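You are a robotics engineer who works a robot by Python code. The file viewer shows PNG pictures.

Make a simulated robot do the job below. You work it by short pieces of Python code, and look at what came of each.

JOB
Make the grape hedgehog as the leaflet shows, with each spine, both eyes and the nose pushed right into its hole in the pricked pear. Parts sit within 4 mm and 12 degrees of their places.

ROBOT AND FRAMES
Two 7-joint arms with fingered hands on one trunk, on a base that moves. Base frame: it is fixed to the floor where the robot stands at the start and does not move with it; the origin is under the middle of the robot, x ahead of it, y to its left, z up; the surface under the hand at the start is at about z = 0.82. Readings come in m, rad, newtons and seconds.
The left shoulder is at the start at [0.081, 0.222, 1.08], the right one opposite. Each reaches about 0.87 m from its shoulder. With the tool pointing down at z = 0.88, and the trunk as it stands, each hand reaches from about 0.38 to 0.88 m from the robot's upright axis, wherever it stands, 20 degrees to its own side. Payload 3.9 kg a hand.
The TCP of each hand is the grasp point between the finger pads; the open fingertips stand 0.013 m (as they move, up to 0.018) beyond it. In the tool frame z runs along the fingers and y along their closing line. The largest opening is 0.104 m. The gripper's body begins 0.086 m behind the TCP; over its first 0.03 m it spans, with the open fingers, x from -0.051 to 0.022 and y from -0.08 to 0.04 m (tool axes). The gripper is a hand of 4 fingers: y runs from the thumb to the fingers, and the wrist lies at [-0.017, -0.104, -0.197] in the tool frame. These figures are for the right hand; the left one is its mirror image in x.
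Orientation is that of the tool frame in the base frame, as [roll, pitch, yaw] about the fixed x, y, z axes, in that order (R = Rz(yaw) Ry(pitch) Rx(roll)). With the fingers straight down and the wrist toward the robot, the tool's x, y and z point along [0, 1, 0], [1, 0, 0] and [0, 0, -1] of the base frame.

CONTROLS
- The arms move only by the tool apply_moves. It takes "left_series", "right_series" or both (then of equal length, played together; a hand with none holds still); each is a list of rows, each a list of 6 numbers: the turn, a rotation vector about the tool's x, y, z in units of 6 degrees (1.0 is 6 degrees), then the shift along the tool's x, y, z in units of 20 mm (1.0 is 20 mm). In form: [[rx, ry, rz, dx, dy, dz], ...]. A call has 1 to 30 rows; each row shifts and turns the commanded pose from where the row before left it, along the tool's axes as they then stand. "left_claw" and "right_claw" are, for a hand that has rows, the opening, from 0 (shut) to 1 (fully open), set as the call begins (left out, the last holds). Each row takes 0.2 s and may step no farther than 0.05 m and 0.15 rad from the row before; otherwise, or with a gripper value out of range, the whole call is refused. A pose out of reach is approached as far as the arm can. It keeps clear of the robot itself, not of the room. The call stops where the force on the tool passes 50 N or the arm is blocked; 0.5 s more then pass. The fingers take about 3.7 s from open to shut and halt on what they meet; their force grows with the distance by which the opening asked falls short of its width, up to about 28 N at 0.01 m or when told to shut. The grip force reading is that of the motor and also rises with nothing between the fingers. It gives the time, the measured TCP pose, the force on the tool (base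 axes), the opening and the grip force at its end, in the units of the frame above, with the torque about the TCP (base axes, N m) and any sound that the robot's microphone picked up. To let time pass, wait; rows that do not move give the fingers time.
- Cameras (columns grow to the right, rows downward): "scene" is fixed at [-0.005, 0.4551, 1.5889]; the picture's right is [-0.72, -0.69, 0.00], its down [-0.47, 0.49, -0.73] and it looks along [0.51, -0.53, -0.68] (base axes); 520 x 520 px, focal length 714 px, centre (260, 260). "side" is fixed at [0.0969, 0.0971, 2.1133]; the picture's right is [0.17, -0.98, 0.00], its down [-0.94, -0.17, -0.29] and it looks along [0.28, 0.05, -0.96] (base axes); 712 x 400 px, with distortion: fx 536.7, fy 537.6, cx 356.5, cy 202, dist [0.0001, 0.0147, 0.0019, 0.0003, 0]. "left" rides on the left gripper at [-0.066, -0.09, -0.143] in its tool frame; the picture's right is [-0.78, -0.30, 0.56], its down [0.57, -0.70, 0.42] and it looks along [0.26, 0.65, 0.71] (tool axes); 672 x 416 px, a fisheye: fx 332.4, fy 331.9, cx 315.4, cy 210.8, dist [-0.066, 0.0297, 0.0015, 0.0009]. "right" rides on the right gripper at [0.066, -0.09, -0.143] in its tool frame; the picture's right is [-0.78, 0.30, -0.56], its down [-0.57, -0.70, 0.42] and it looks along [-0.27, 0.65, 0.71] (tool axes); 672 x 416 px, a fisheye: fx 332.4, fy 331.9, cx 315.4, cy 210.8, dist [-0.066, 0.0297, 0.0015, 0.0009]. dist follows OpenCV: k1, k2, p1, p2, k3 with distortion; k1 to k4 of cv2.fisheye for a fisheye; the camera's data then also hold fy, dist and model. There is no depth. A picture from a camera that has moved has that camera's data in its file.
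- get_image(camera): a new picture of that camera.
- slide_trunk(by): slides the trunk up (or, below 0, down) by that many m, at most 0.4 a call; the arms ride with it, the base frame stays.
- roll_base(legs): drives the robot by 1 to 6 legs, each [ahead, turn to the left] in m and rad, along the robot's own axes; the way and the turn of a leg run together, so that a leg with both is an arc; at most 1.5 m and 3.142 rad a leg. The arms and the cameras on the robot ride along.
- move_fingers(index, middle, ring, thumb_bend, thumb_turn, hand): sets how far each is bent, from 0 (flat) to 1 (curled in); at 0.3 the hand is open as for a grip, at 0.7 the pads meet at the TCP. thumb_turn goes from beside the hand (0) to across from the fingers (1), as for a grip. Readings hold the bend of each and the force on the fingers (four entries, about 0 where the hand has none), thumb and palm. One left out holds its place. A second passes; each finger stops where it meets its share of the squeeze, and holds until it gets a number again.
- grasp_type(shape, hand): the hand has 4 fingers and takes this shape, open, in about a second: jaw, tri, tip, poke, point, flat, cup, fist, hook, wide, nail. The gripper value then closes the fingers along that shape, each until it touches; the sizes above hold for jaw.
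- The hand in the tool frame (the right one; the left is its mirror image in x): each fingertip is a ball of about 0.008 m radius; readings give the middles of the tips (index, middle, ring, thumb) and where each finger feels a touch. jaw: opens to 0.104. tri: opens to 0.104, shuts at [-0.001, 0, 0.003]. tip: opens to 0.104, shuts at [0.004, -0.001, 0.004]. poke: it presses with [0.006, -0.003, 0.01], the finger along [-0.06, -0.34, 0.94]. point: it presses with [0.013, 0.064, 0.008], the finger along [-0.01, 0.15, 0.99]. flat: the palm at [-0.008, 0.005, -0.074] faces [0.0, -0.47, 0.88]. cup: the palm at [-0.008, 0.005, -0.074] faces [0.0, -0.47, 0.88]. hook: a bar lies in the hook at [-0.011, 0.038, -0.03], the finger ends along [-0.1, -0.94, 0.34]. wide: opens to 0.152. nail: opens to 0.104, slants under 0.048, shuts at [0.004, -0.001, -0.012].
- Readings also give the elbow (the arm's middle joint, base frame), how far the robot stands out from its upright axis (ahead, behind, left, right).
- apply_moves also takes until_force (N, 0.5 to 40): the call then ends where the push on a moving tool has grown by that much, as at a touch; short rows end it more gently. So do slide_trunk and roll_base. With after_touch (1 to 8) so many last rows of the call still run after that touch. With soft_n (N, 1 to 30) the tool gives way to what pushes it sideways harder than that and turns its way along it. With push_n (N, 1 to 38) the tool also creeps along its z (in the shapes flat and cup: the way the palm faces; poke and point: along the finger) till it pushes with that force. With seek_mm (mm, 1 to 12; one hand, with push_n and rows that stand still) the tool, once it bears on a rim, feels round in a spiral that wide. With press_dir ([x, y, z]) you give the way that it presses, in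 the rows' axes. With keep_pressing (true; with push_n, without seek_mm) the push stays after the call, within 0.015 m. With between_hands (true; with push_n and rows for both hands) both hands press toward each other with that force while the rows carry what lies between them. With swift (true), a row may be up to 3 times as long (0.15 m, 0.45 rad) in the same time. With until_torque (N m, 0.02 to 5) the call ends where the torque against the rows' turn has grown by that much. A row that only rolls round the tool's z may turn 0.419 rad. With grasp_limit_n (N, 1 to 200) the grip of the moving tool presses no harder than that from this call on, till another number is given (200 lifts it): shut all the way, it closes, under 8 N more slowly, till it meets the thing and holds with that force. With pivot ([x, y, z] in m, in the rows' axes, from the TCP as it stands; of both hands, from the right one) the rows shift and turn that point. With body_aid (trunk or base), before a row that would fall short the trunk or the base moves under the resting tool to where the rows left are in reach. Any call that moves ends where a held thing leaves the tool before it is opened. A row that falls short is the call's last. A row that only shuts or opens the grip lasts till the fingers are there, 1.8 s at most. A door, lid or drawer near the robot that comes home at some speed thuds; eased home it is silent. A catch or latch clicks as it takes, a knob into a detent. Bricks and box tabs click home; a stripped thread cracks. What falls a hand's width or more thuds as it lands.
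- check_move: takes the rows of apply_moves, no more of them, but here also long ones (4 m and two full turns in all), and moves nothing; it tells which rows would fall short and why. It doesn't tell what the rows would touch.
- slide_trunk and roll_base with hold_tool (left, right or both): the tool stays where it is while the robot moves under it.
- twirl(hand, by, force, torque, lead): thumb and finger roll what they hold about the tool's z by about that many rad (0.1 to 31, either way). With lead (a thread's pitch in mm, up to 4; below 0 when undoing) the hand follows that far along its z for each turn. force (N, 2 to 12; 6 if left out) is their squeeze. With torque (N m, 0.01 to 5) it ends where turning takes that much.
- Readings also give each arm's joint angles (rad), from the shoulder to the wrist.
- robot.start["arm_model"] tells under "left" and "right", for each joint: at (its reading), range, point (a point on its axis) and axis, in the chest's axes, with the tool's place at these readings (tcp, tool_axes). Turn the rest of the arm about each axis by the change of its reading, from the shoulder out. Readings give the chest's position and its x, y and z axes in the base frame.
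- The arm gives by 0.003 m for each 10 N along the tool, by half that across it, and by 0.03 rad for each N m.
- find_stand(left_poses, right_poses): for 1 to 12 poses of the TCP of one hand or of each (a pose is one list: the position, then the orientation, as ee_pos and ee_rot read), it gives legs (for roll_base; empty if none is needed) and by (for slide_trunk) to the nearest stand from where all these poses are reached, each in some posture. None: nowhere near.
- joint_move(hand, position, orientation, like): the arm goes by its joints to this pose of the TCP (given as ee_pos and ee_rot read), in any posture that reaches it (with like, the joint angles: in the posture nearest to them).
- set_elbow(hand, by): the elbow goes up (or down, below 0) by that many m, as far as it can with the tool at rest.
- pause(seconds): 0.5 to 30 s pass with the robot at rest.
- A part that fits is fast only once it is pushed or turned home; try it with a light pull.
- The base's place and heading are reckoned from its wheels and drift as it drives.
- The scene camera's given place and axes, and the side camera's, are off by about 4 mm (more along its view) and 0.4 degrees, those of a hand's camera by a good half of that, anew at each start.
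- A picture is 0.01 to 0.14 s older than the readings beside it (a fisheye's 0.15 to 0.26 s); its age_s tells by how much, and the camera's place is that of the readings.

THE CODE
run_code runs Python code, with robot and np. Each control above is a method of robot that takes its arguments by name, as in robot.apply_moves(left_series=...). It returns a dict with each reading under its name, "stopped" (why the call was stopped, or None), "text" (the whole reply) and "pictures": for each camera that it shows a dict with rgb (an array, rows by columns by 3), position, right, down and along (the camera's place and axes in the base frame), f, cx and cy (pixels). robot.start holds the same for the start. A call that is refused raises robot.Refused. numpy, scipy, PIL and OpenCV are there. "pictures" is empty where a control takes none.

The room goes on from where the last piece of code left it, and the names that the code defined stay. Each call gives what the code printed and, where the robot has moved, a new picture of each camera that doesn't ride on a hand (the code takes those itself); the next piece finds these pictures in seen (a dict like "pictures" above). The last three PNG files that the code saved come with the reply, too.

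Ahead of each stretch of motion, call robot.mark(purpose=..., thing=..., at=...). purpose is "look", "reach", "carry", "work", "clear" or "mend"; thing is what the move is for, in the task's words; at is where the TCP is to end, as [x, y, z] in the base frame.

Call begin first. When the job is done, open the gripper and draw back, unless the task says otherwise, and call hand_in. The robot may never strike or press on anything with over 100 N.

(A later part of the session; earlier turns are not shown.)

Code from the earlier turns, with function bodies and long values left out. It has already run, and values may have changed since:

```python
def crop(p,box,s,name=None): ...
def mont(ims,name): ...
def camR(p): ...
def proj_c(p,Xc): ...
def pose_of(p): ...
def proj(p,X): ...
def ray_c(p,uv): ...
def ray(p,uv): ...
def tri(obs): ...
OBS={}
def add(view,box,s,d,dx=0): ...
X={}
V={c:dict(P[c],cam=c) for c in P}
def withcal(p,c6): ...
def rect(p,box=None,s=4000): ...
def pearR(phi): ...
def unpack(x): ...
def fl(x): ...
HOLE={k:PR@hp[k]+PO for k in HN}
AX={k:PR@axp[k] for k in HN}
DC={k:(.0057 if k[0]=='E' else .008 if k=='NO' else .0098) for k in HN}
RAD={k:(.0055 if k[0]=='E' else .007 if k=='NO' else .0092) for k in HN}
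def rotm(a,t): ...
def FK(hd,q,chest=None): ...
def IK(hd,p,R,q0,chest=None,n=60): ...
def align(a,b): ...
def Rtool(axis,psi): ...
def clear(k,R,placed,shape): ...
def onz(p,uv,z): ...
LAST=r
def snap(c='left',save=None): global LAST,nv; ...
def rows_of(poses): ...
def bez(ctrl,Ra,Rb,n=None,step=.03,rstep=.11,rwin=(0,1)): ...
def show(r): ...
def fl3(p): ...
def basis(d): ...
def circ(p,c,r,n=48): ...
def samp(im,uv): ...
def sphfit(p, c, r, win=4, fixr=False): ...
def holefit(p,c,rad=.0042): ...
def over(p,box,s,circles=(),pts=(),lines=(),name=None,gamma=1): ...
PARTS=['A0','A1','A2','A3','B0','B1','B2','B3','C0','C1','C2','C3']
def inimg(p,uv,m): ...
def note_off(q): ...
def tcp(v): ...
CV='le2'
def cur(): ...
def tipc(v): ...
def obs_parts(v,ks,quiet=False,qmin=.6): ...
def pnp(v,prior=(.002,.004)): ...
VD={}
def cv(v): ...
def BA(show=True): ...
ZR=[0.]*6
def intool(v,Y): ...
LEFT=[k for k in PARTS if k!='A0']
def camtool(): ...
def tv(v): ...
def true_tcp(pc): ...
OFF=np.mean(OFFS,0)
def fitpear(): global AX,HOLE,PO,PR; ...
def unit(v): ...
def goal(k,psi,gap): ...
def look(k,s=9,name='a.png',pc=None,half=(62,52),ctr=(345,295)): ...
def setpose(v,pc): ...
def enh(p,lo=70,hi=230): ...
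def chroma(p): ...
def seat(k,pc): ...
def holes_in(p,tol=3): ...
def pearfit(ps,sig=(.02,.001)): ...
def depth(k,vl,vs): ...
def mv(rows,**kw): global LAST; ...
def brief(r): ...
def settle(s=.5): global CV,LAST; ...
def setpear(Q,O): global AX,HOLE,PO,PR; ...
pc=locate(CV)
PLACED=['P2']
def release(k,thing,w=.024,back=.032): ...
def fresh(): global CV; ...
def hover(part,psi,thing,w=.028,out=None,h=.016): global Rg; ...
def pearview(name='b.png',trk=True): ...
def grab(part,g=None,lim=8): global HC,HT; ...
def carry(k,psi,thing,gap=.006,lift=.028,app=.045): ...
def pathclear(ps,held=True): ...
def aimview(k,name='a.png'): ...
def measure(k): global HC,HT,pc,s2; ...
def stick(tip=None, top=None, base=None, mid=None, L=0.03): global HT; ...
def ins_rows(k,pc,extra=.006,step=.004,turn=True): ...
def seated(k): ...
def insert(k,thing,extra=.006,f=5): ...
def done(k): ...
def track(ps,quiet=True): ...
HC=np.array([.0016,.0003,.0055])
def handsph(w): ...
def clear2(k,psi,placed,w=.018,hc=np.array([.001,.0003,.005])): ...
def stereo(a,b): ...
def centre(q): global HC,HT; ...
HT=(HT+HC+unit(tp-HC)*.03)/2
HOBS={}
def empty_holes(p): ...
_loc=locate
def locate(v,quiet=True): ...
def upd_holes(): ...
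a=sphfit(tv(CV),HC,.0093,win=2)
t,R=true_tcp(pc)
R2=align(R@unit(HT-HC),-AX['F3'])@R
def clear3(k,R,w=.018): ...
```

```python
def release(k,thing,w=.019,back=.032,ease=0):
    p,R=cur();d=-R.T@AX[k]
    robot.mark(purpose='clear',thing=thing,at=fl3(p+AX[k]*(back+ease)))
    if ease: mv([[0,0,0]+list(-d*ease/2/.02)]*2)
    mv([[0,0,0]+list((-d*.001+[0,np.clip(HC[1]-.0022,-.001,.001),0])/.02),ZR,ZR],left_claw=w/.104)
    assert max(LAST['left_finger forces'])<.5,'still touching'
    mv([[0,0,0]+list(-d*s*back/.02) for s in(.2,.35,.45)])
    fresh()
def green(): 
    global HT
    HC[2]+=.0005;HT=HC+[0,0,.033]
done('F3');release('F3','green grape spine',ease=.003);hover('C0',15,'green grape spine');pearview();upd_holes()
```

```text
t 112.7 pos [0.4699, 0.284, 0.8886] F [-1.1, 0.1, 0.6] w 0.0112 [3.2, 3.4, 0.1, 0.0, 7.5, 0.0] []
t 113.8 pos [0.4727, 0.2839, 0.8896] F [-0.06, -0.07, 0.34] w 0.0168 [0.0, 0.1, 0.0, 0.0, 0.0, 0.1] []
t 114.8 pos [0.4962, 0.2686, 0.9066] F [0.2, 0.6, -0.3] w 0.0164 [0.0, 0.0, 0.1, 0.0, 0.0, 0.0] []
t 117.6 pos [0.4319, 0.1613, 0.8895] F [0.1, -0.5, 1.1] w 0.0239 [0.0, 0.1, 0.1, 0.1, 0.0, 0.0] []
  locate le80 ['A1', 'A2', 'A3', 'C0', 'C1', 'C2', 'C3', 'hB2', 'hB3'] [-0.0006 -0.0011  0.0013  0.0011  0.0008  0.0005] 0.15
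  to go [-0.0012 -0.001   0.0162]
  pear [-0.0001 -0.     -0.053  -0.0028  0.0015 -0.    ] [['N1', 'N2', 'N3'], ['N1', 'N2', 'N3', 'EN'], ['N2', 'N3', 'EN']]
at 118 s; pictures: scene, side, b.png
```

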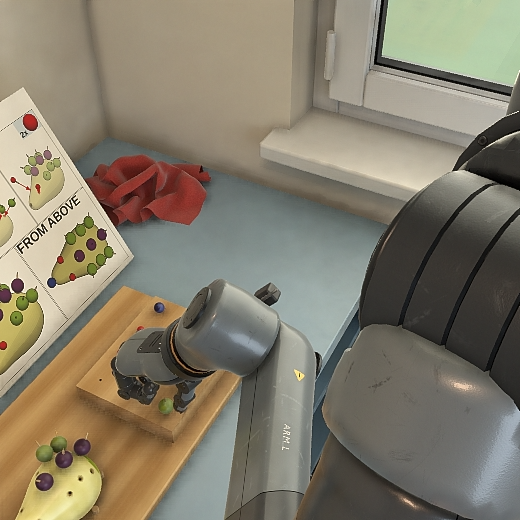

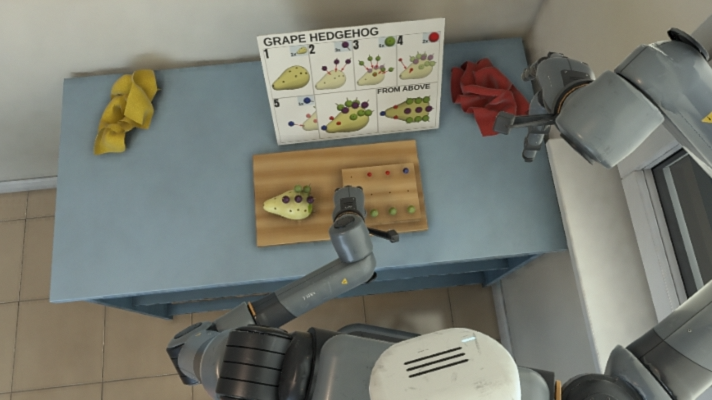

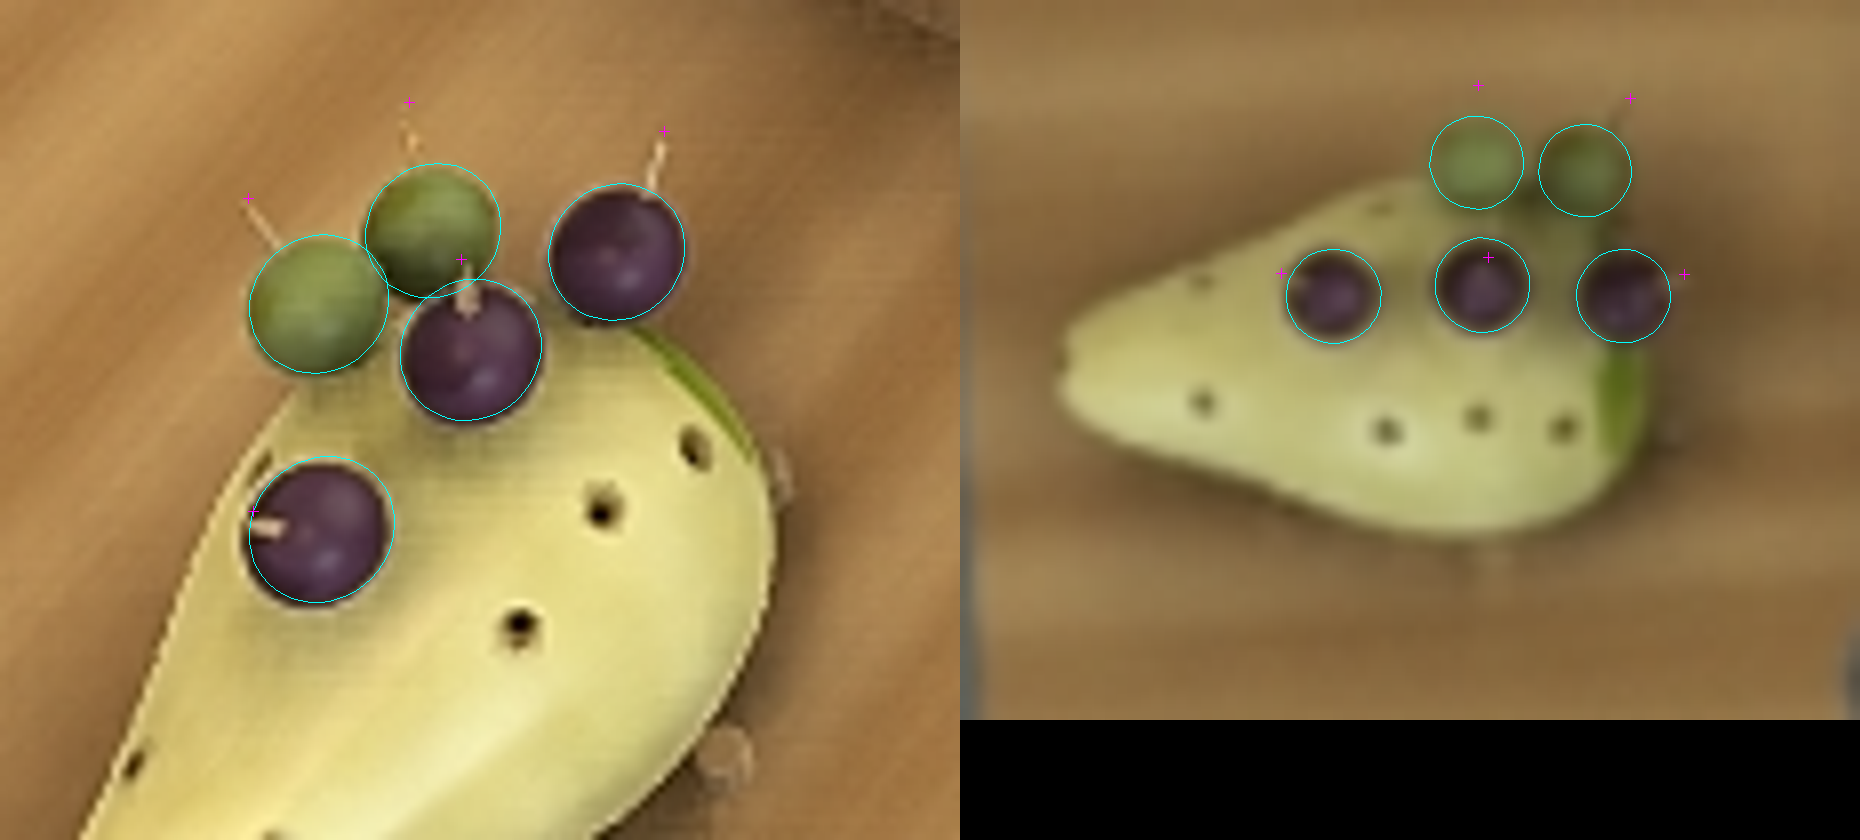

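```python
def bestpsi(k,ps):
    o=[(round(clear2(k,p,PLACED),1),p) for p in ps];print('  ',[(float(a),b) for a,b in o]);return max(o)[1]
_measure=measure
def measure(k):
    global HC,HT
    tc=[q for q in LAST['left_touch'] if q is not None]
    if len(tc)==3:
        y=(tc[0][1]+tc[1][1])/4+tc[2][1]/2+.002;HT=HT+[0,y-HC[1],0];HC[1]=y
    _measure(k)
psi=bestpsi('F1',range(30,56,3))
grab('C0');green();carry('F1',psi,'green grape spine');measure('F1')
```

```text
[(0.2, 30), (1.2, 33), (2.1, 36), (3.1, 39), (4.1, 42), (3.3, 45), (2.4, 48), (1.5, 51), (0.6, 54)]
t 118.9 pos [0.4288, 0.1602, 0.8744] F [1.1, 0.0, 1.3] w 0.0239 [0.1, 0.1, 0.0, 0.0, 0.1, 0.0] []
t 120.8 pos [0.4289, 0.1602, 0.8743] F [0.21, 0.19, -0.04] w 0.0116 [3.4, 2.0, 0.0, 0.1, 5.5, 0.0] []
  in tool [0.0001 0.0011 0.004 ] [3.4, 1.7, 0.1, 0.0, 5.3, 0.0] [[-0.0048, 0.0077, 0.0045], [0.0066, 0.0072, 0.0038], None, [-0.0001, -0.0088, 0.0033]] [[-0.0082, 0.0132, 0.0039], [0.0111, 0.0112, 0.003], [0.0299, -0.0053, -0.0638], [-0.0003, -0.0165, 0.0026]]
  rows 20 path clearance 0.0121
t 125.7 pos [0.4777, 0.3435, 0.9182] F [-0.7, 0.3, 0.2] w 0.0096 [4.4, 2.7, 0.0, 0.0, 7.3, 0.0] []
  locate le84 ['A1', 'A2', 'C1', 'C2', 'C3', 'hA0', 'hB0', 'hB2', 'hB3'] [-0.0001  0.0006 -0.0002  0.0002  0.0002  0.0009] 0.1
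  hole res {'F1': [-0.1, 0.1]}
  HC [0.0019 0.001  0.0052] r 0.00942 0.69 stereo [0.0017 0.0007 0.0045] [array([-0.4, -0.2]), array([ 0.2, -0.1])] 0.47
  lat [-0.0012 -0.0001  0.    ] gap 0.0049 angle 0.4
at 126 s; pictures: scene, side, a.png
```

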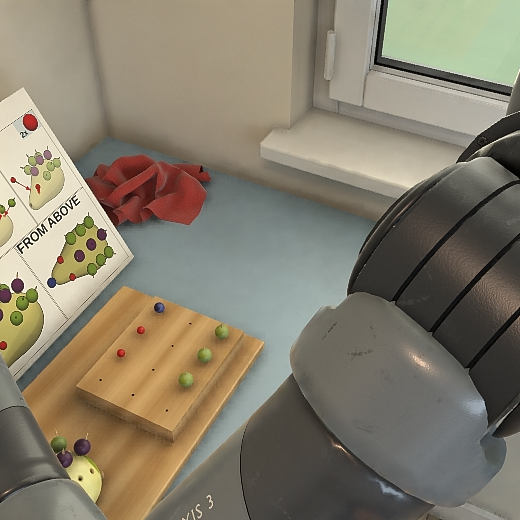

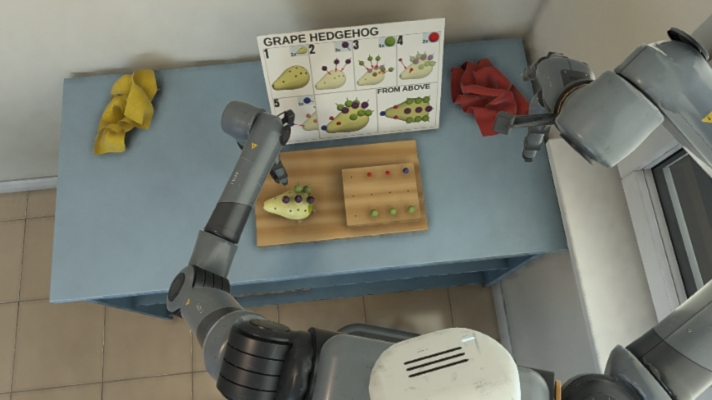

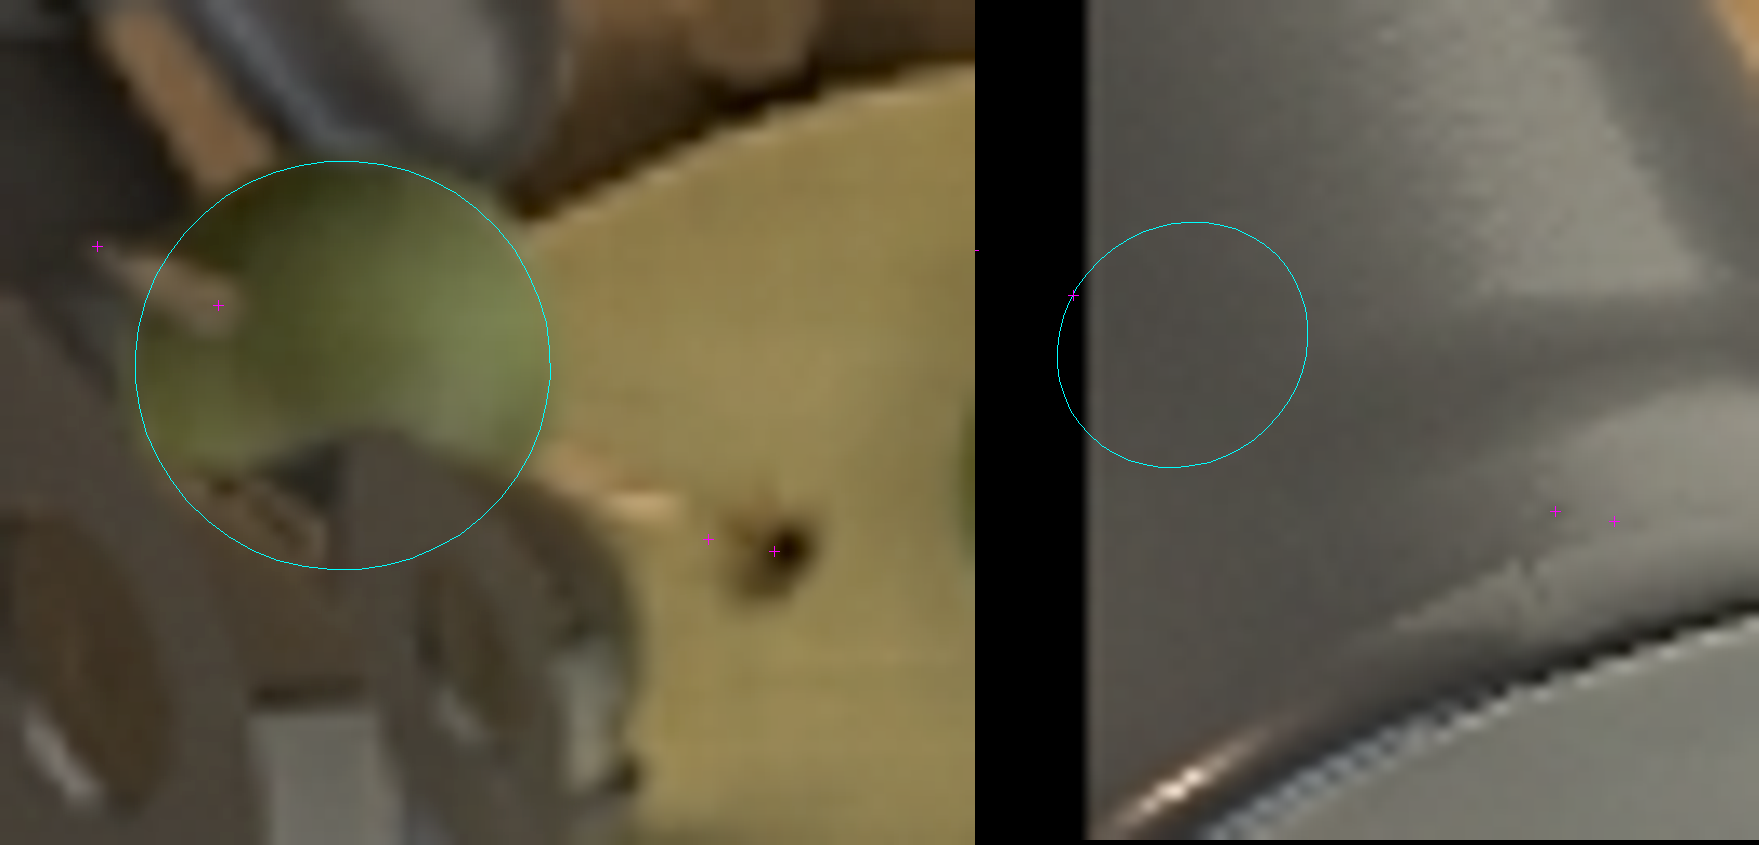

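```python
stick(top=(88,252),base=(215,308),mid=(630,497),L=.032)
insert('F1','green grape spine',extra=.005,f=4)
```

```text
stick [0.0107 0.0382] [-0.5 -0.5  0.6 -0.  -0.1 -0.5]
  lat [-0.0015 -0.0013 -0.    ] gap 0.006 angle 2.6
t 128.6 pos [0.4634, 0.3261, 0.8953] F [1.7, 0.9, 2.7] w 0.0096 [4.5, 3.1, 0.0, 0.0, 8.0, 0.0] []
t 129.1 pos [0.4619, 0.3263, 0.8953] F [1.8, 0.95, 2.18] w 0.0096 [4.6, 3.1, 0.0, 0.1, 8.1, 0.0] []
  hand depth 5.5 lat [-0.9  0.7 -0. ] slip px [ 0.2 -0.3] F tool [-0.5 -0.3 -2.9] [[-0.0048, 0.0085, 0.0042], [0.0073, 0.0065, 0.0041], None, [-0.0004, -0.0091, 0.0033]]
at 129 s; pictures: scene, side, c.png
```

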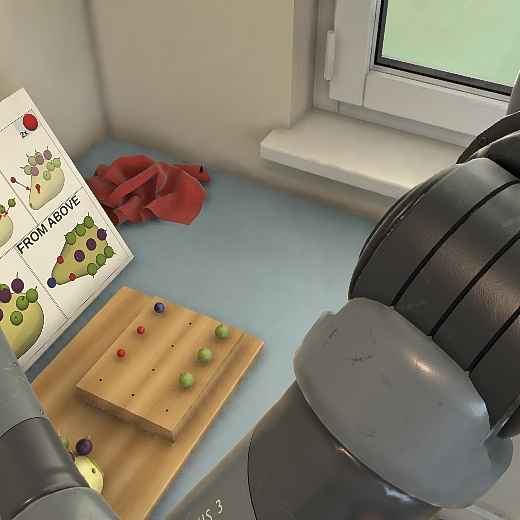

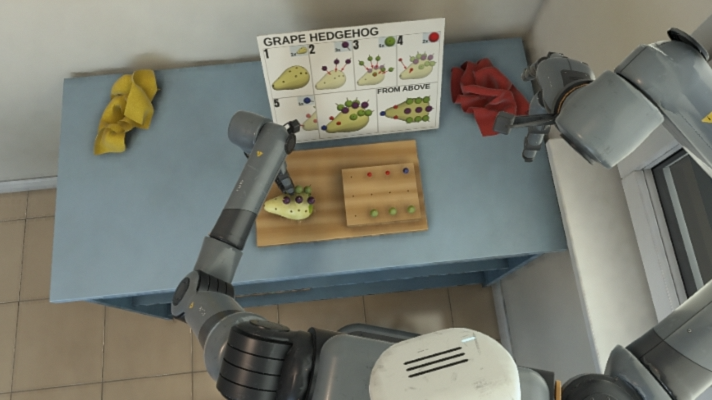

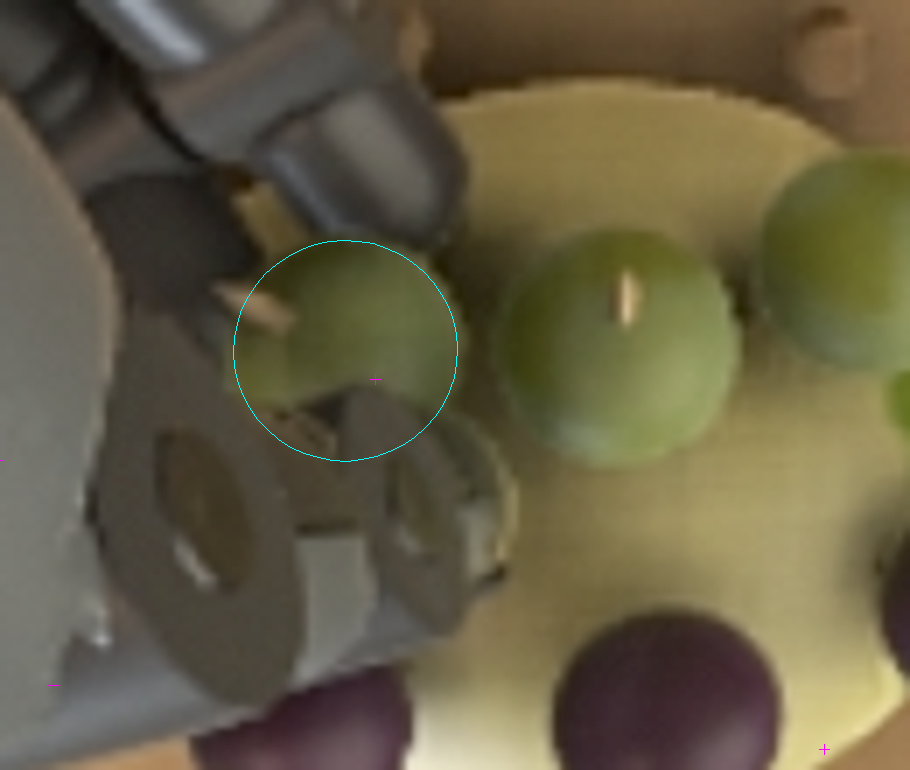

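```python
done('F1');release('F1','green grape spine',ease=.003);hover('C1',10,'green grape spine',w=.029);pearview();upd_holes()
psi=bestpsi('N2',range(0,20,2))
grab('C1');green();carry('N2',psi,'green grape spine');measure('N2');print(LAST['left_joint angles'],LAST['left_elbow'])
```

```text
t 129.9 pos [0.4626, 0.3263, 0.8972] F [0.5, -0.7, -0.1] w 0.0109 [5.4, 2.4, 0.0, 0.0, 7.0, 0.0] []
t 131.0 pos [0.4625, 0.3272, 0.8978] F [0.12, 0.17, -0.34] w 0.0165 [0.1, 0.0, 0.1, 0.0, 0.0, 0.0] []
t 132.1 pos [0.4781, 0.3423, 0.9204] F [0.8, 0.0, 0.2] w 0.018 [0.1, 0.0, 0.1, 0.1, 0.0, 0.1] []
t 135.5 pos [0.4467, 0.1154, 0.8891] F [0.4, 0.9, 0.9] w 0.0258 [0.0, 0.0, 0.0, 0.0, 0.0, 0.1] []
  locate le88 ['A2', 'A3', 'C1', 'C2', 'C3', 'hB2', 'hB3'] [-0.0013 -0.0003 -0.0006  0.0002 -0.0004 -0.0003] 0.15
  to go [ 0.0009 -0.0027  0.0149]
  pear [ 0.     -0.     -0.0479 -0.0026 -0.0001 -0.    ] [['N1', 'N2', 'N3'], ['N1', 'N3', 'EN'], ['N2', 'N3']]
   [(-0.9, 0), (-0.4, 2), (0.0, 4), (0.5, 6), (1.1, 8), (1.4, 10), (0.9, 12), (0.4, 14), (-0.1, 16), (-0.6, 18)]
t 137.0 pos [0.444, 0.1152, 0.8745] F [-1.2, 0.4, 0.6] w 0.0258 [0.0, 0.1, 0.1, 0.0, 0.1, 0.0] []
t 138.7 pos [0.4439, 0.1151, 0.8748] F [-0.02, -0.22, 0.42] w 0.0068 [5.2, 2.0, 0.0, 0.1, 6.9, 0.0] []
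  in tool [0.001  0.0009 0.0043] [5.9, 2.1, 0.0, 0.1, 8.0, 0.1] [[-0.0057, 0.0088, 0.0052], [0.0069, 0.0075, 0.0041], None, [0.0018, -0.0087, 0.0033]] [[-0.0076, 0.0122, 0.0049], [0.0113, 0.0115, 0.0038], [0.0298, -0.0059, -0.063], [0.0016, -0.0154, 0.003]]
  rows 17 path clearance 0.0189
t 143.1 pos [0.3891, 0.2795, 0.923] F [-0.7, 0.2, 0.0] w 0.0073 [6.3, 3.1, 0.1, 0.1, 9.2, 0.1] []
  locate le92 ['A1', 'A2', 'A3', 'C2', 'C3', 'hA0', 'hB0', 'hB1', 'hB2', 'hC0'] [-0.0009 -0.0002  0.0006 -0.0006 -0.0003 -0.0007] 0.16
  hole res {'N2': [-0.4, 0.2], 'N3': [-0.1, 0.4], 'EN': [0.2, 0.3]}
  HC [0.0017 0.001  0.0055] r 0.00917 0.54 stereo [ 0.0009 -0.0006  0.0032] [array([-0.1,  0.5]), array([-0. , -0.3])] 0.42
  lat [ 0.0009 -0.0008  0.    ] gap 0.0053 angle 0.3
[-0.386, 1.007, -0.82, 1.936, -1.267, -1.052, 2.016] [-0.0064, 0.4512, 1.1929]
at 144 s; pictures: scene, side, b.png, a.png
```

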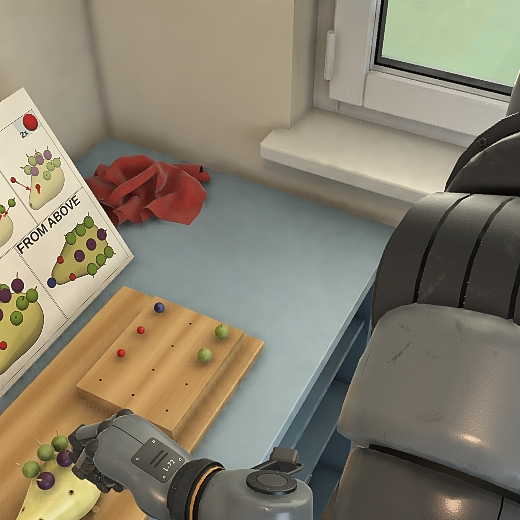

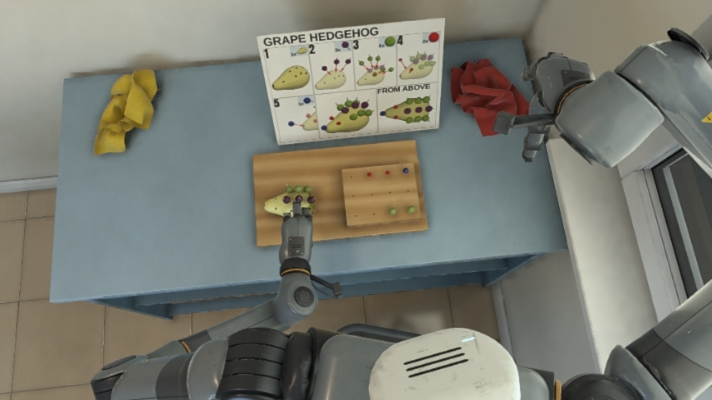

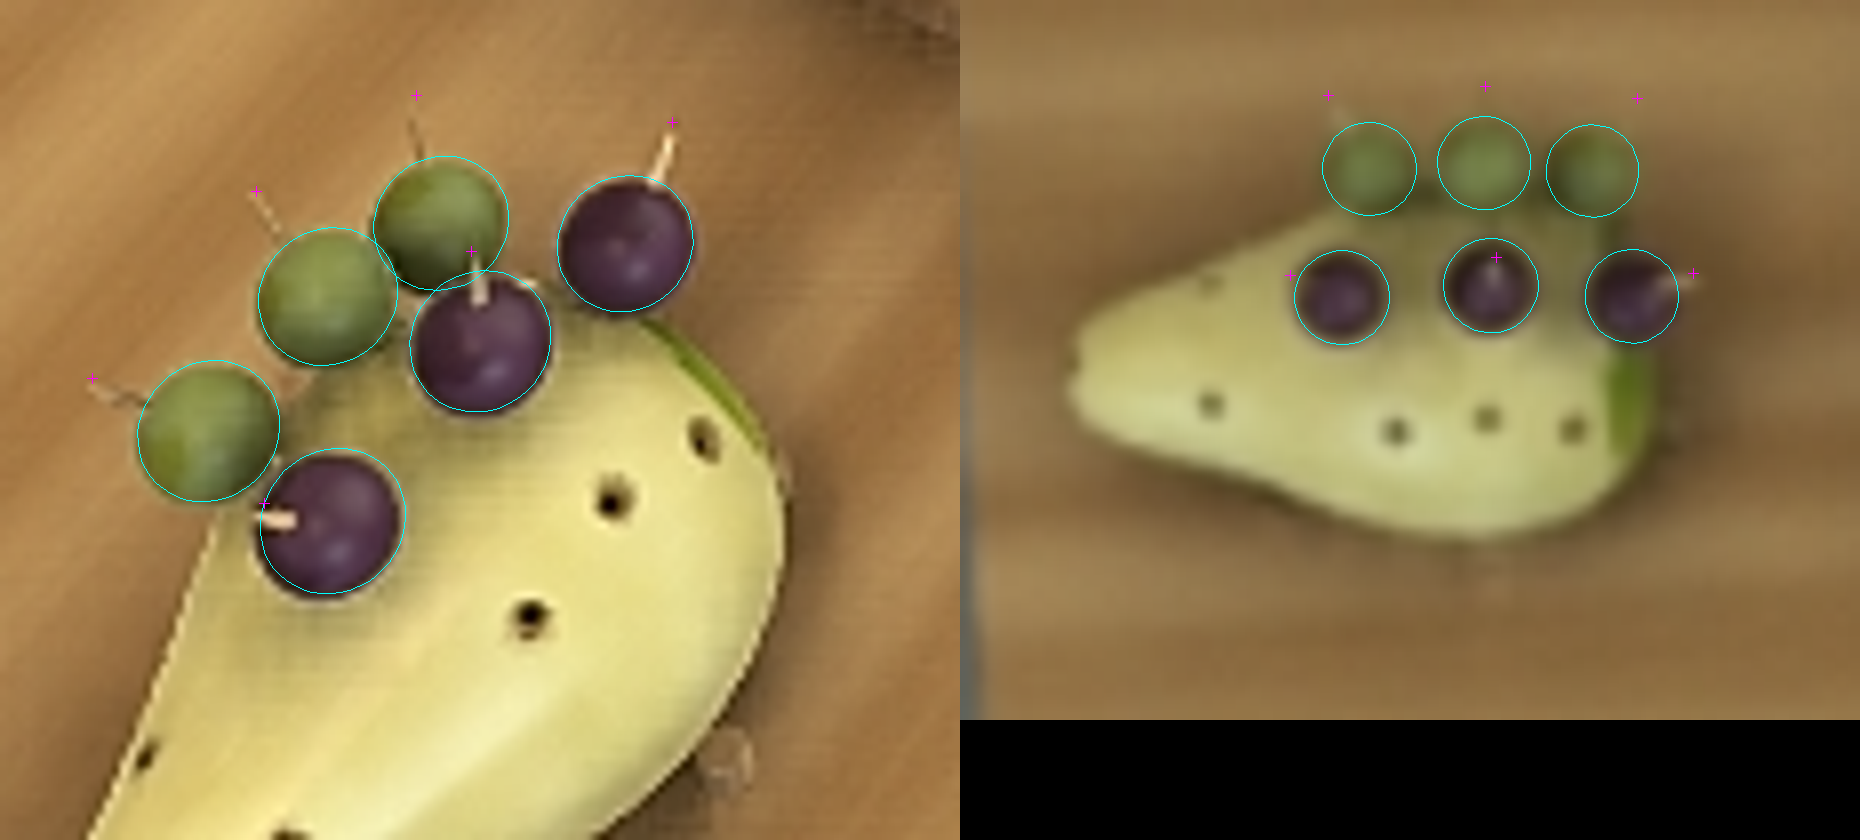

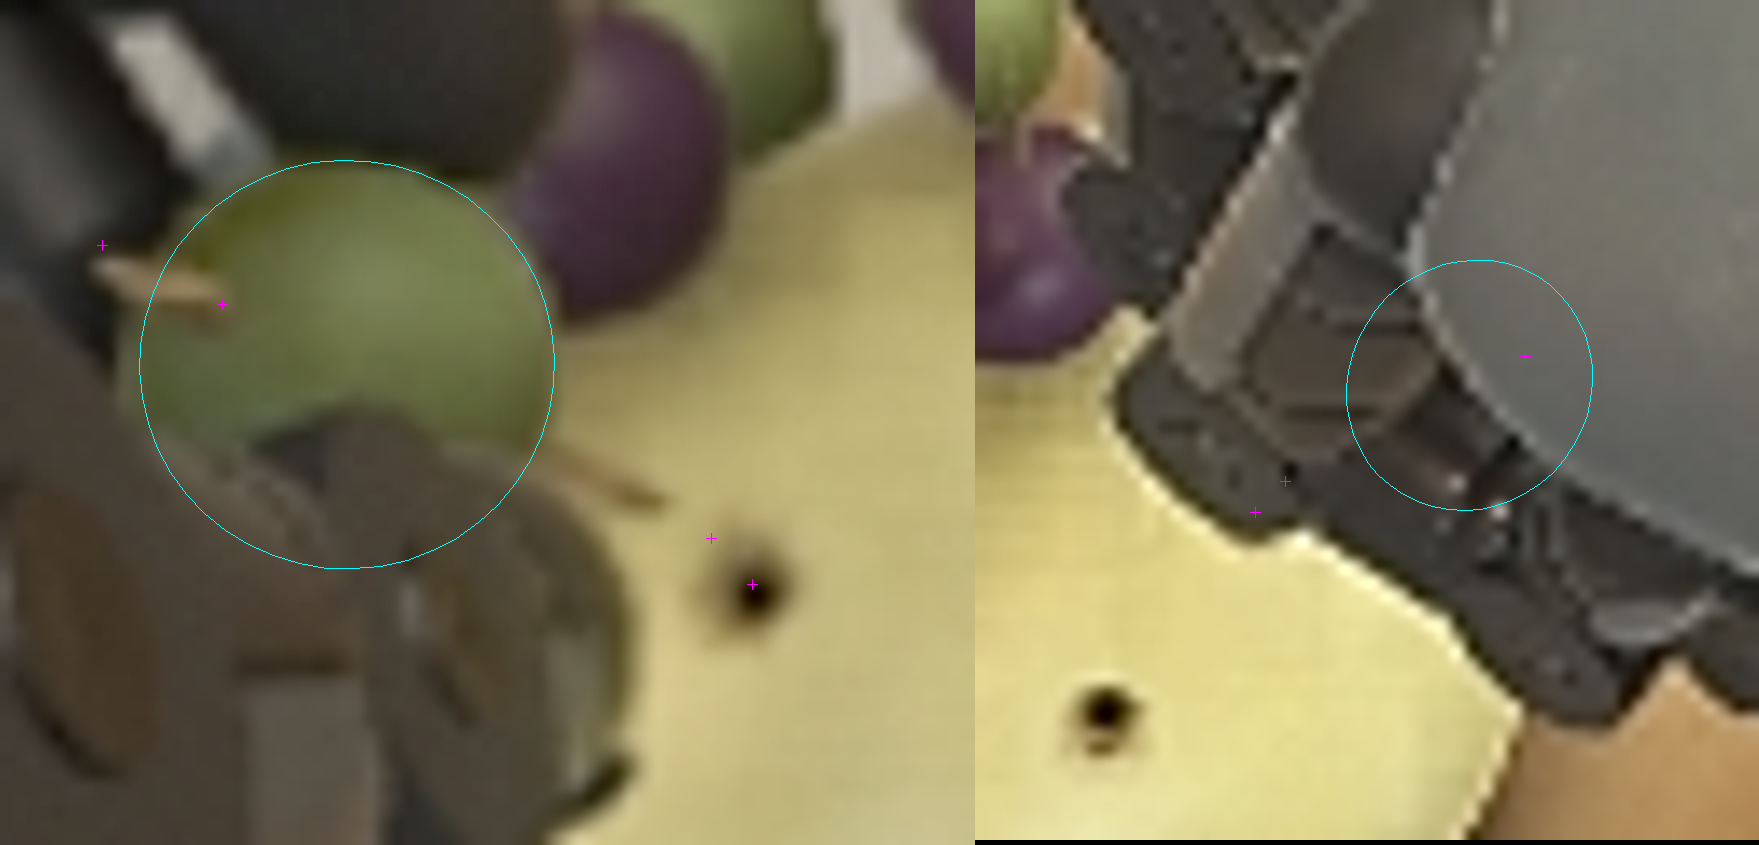

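```python
centre((338,362));stick(tip=(685,515),top=(80,258),base=(210,305),mid=(615,483),L=.032)
insert('N2','green grape spine',extra=.006,f=4)
```

```text
stick [0.0022 0.0424] [-0.3 -0.9 -0.6 -1.7  0.5  0.2 -0.  -0.4]
  lat [ 0.0005 -0.0026  0.    ] gap 0.0063 angle 2.1
t 146.6 pos [0.4078, 0.2889, 0.8991] F [0.9, 0.9, 0.5] w 0.0076 [7.3, 3.1, 0.0, 0.0, 8.9, 0.0] ["stopped in row 11 (left hand): the force on the tool changed by as much as was asked; the commanded pose now lies on the row's line, as far along as the tool got"]
t 147.1 pos [0.4078, 0.2889, 0.8991] F [-0.19, 0.14, 1.29] w 0.0076 [7.2, 3.2, 0.1, 0.0, 9.0, 0.0] []
  hand depth 6.8 lat [ 1.5  0.5 -0. ] slip px [ 0.2 -0.6] F tool [ 0.4  0.6 -1.1] [[-0.0048, 0.0081, 0.0047], [0.0065, 0.0084, 0.0038], None, [0.0011, -0.0077, 0.0037]]
at 147 s; pictures: scene, side, c.png
```

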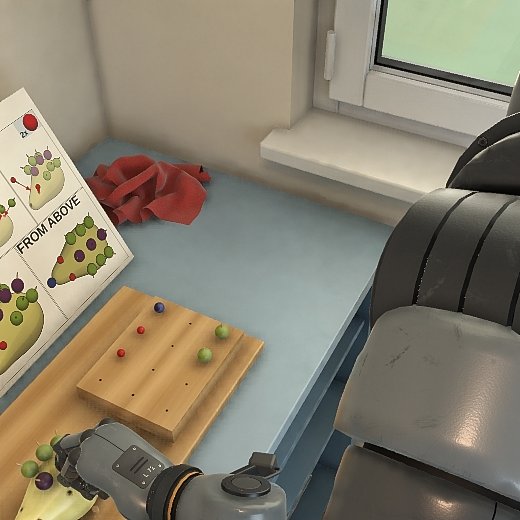

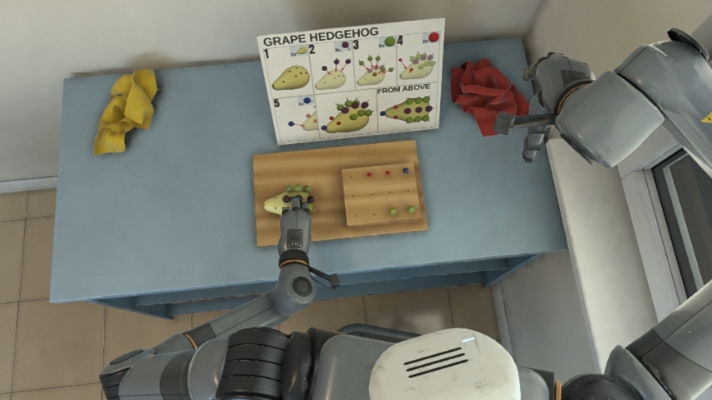

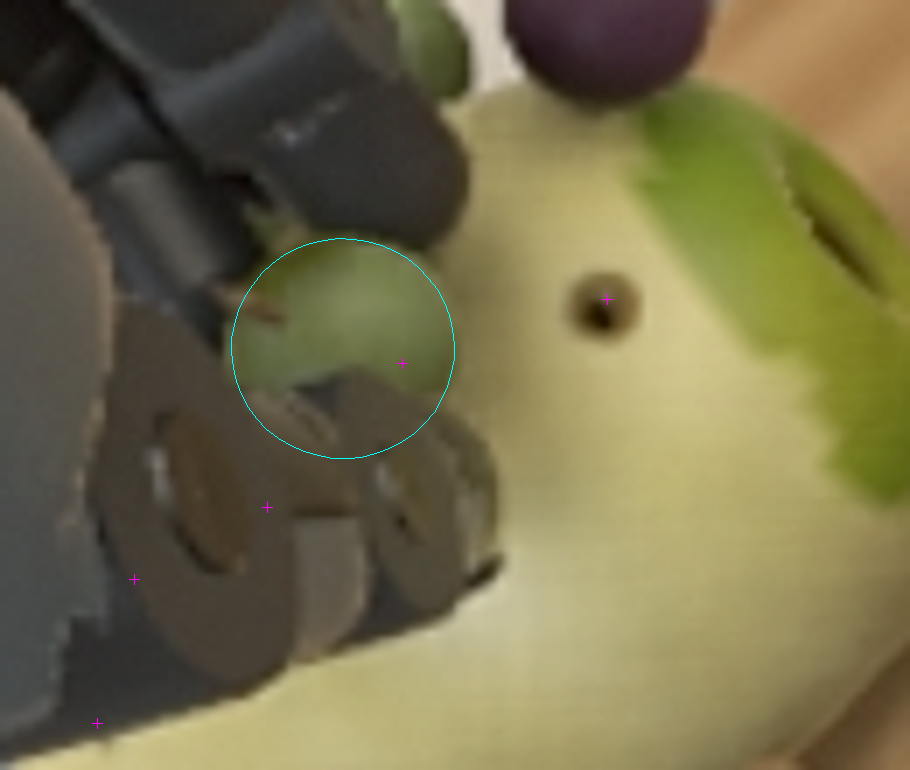

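```python
done('N2');release('N2','green grape spine',w=.0195);hover('C2',5,'green grape spine',w=.029);pearview();upd_holes()
psi=bestpsi('N3',range(-12,10,2))
tg,Rb=goal('N3',psi,-.026);print('cam',tg+Rb@OFF,'wrist',tg+Rb@[.017,-.104,-.197],[(tg+Rb@[x,y,z])[2].round(3) for x in(-.025,.051) for y in(-.08,.04) for z in(-.086,)])
```

```text
t 148.2 pos [0.4068, 0.288, 0.8983] F [0.18, 0.09, 0.49] w 0.0167 [0.1, 0.1, 0.1, 0.0, 0.1, 0.0] []
t 149.2 pos [0.3862, 0.281, 0.925] F [-0.1, -0.3, -0.6] w 0.0183 [0.0, 0.1, 0.1, 0.0, 0.0, 0.1] []
t 152.3 pos [0.458, 0.0703, 0.8903] F [-0.1, 0.4, 0.0] w 0.0278 [0.0, 0.0, 0.0, 0.1, 0.0, 0.0] []
  locate le96 ['A3', 'C2', 'C3', 'hB3', 'hC0'] [-0.0021  0.0006  0.0011 -0.0003 -0.001  -0.0009] 0.14
  to go [ 0.0018 -0.0015  0.0146]
  pear [-0.     -0.0001 -0.0662 -0.002   0.0007 -0.    ] [['N1'], ['N1', 'N3', 'EN'], ['N3']]
   [(0.0, -12), (0.5, -10), (1.0, -8), (1.5, -6), (1.8, -4), (1.3, -2), (0.8, 0), (0.3, 2), (-0.2, 4), (-0.6, 6), (-1.0, 8)]
cam [0.2776 0.1455 0.8819] wrist [0.2292 0.1701 0.9662] [np.float64(0.883), np.float64(0.934), np.float64(0.937), np.float64(0.988)]
at 153 s; pictures: scene, side, b.png
```

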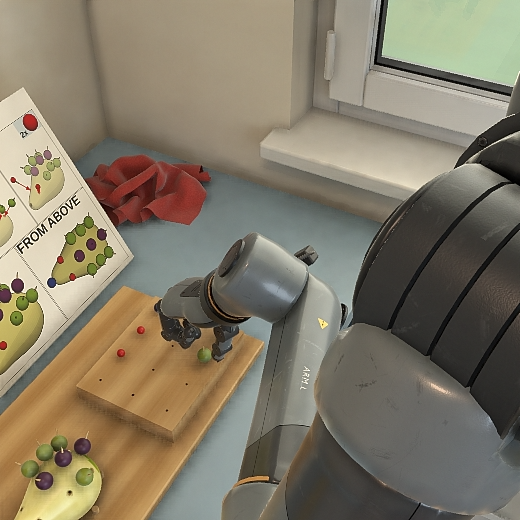

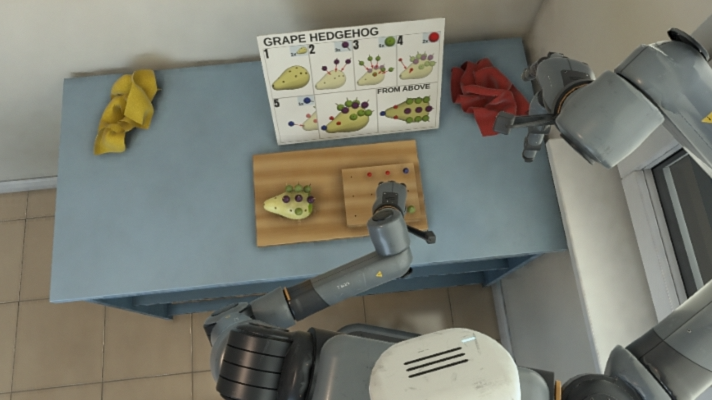

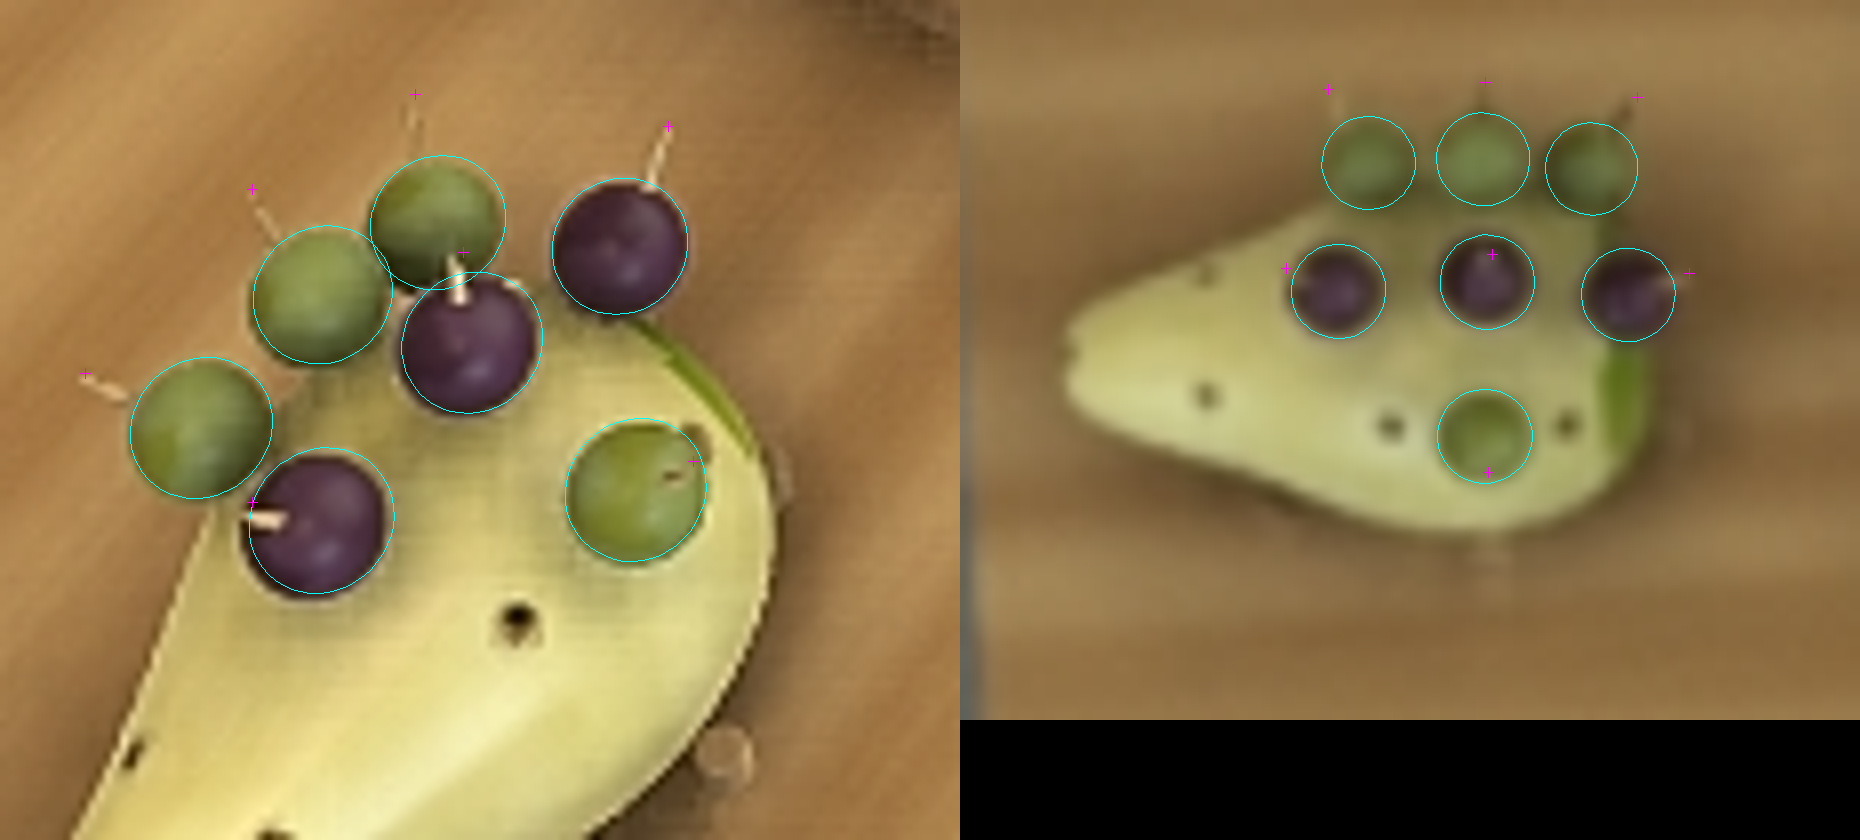

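```python
def green(): 
    global HT
    HC[2]+=.0004;HT=HC+[0,.0007,.032]
grab('C2');green();carry('N3',psi,'green grape spine');measure('N3');print(LAST['left_joint angles'],LAST['left_elbow']);crop(V[CV],(0,0,672,416),2,'c.png')
```

```text
t 153.7 pos [0.4554, 0.0736, 0.8738] F [1.2, 0.0, 0.1] w 0.0278 [0.0, 0.0, 0.0, 0.0, 0.1, 0.1] []
t 155.4 pos [0.4555, 0.0735, 0.874] F [-0.14, 0.15, 0.3] w 0.0102 [3.3, 2.2, 0.0, 0.0, 5.8, 0.1] []
  in tool [ 0.0006 -0.0001  0.004 ] [3.5, 2.4, 0.1, 0.1, 6.5, 0.0] [[-0.0055, 0.0101, 0.0042], [0.0073, 0.008, 0.0048], None, [0.0001, -0.0078, 0.0042]] [[-0.0075, 0.0149, 0.0037], [0.0107, 0.0126, 0.0039], [0.0302, -0.006, -0.0628], [-0.0001, -0.0137, 0.0032]]
  rows 17 path clearance 0.0119
t 159.7 pos [0.3961, 0.2466, 0.9039] F [-0.5, -0.3, -0.5] w 0.0087 [4.3, 2.7, 0.1, 0.0, 7.2, 0.1] []
  locate le100 ['A1', 'A2', 'hC0'] [-0.0003  0.0001 -0.0002 -0.0009  0.0009 -0.001 ] 0.08
  hole res {'N3': [-0.5, 1.4]}
  HC [0.0013 0.0024 0.0051] r 0.00948 0.61 stereo [0.0011 0.0024 0.0047] [array([-0.2, -0.4]), array([-0. ,  0.2])] 0.71
  lat [-0.0001 -0.0005  0.    ] gap 0.0072 angle 0.2
[-0.028, 0.841, -1.215, 1.78, -1.127, -1.468, 1.346] [0.0727, 0.4194, 1.1441]
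at 160 s; pictures: scene, side, a.png, c.png
```

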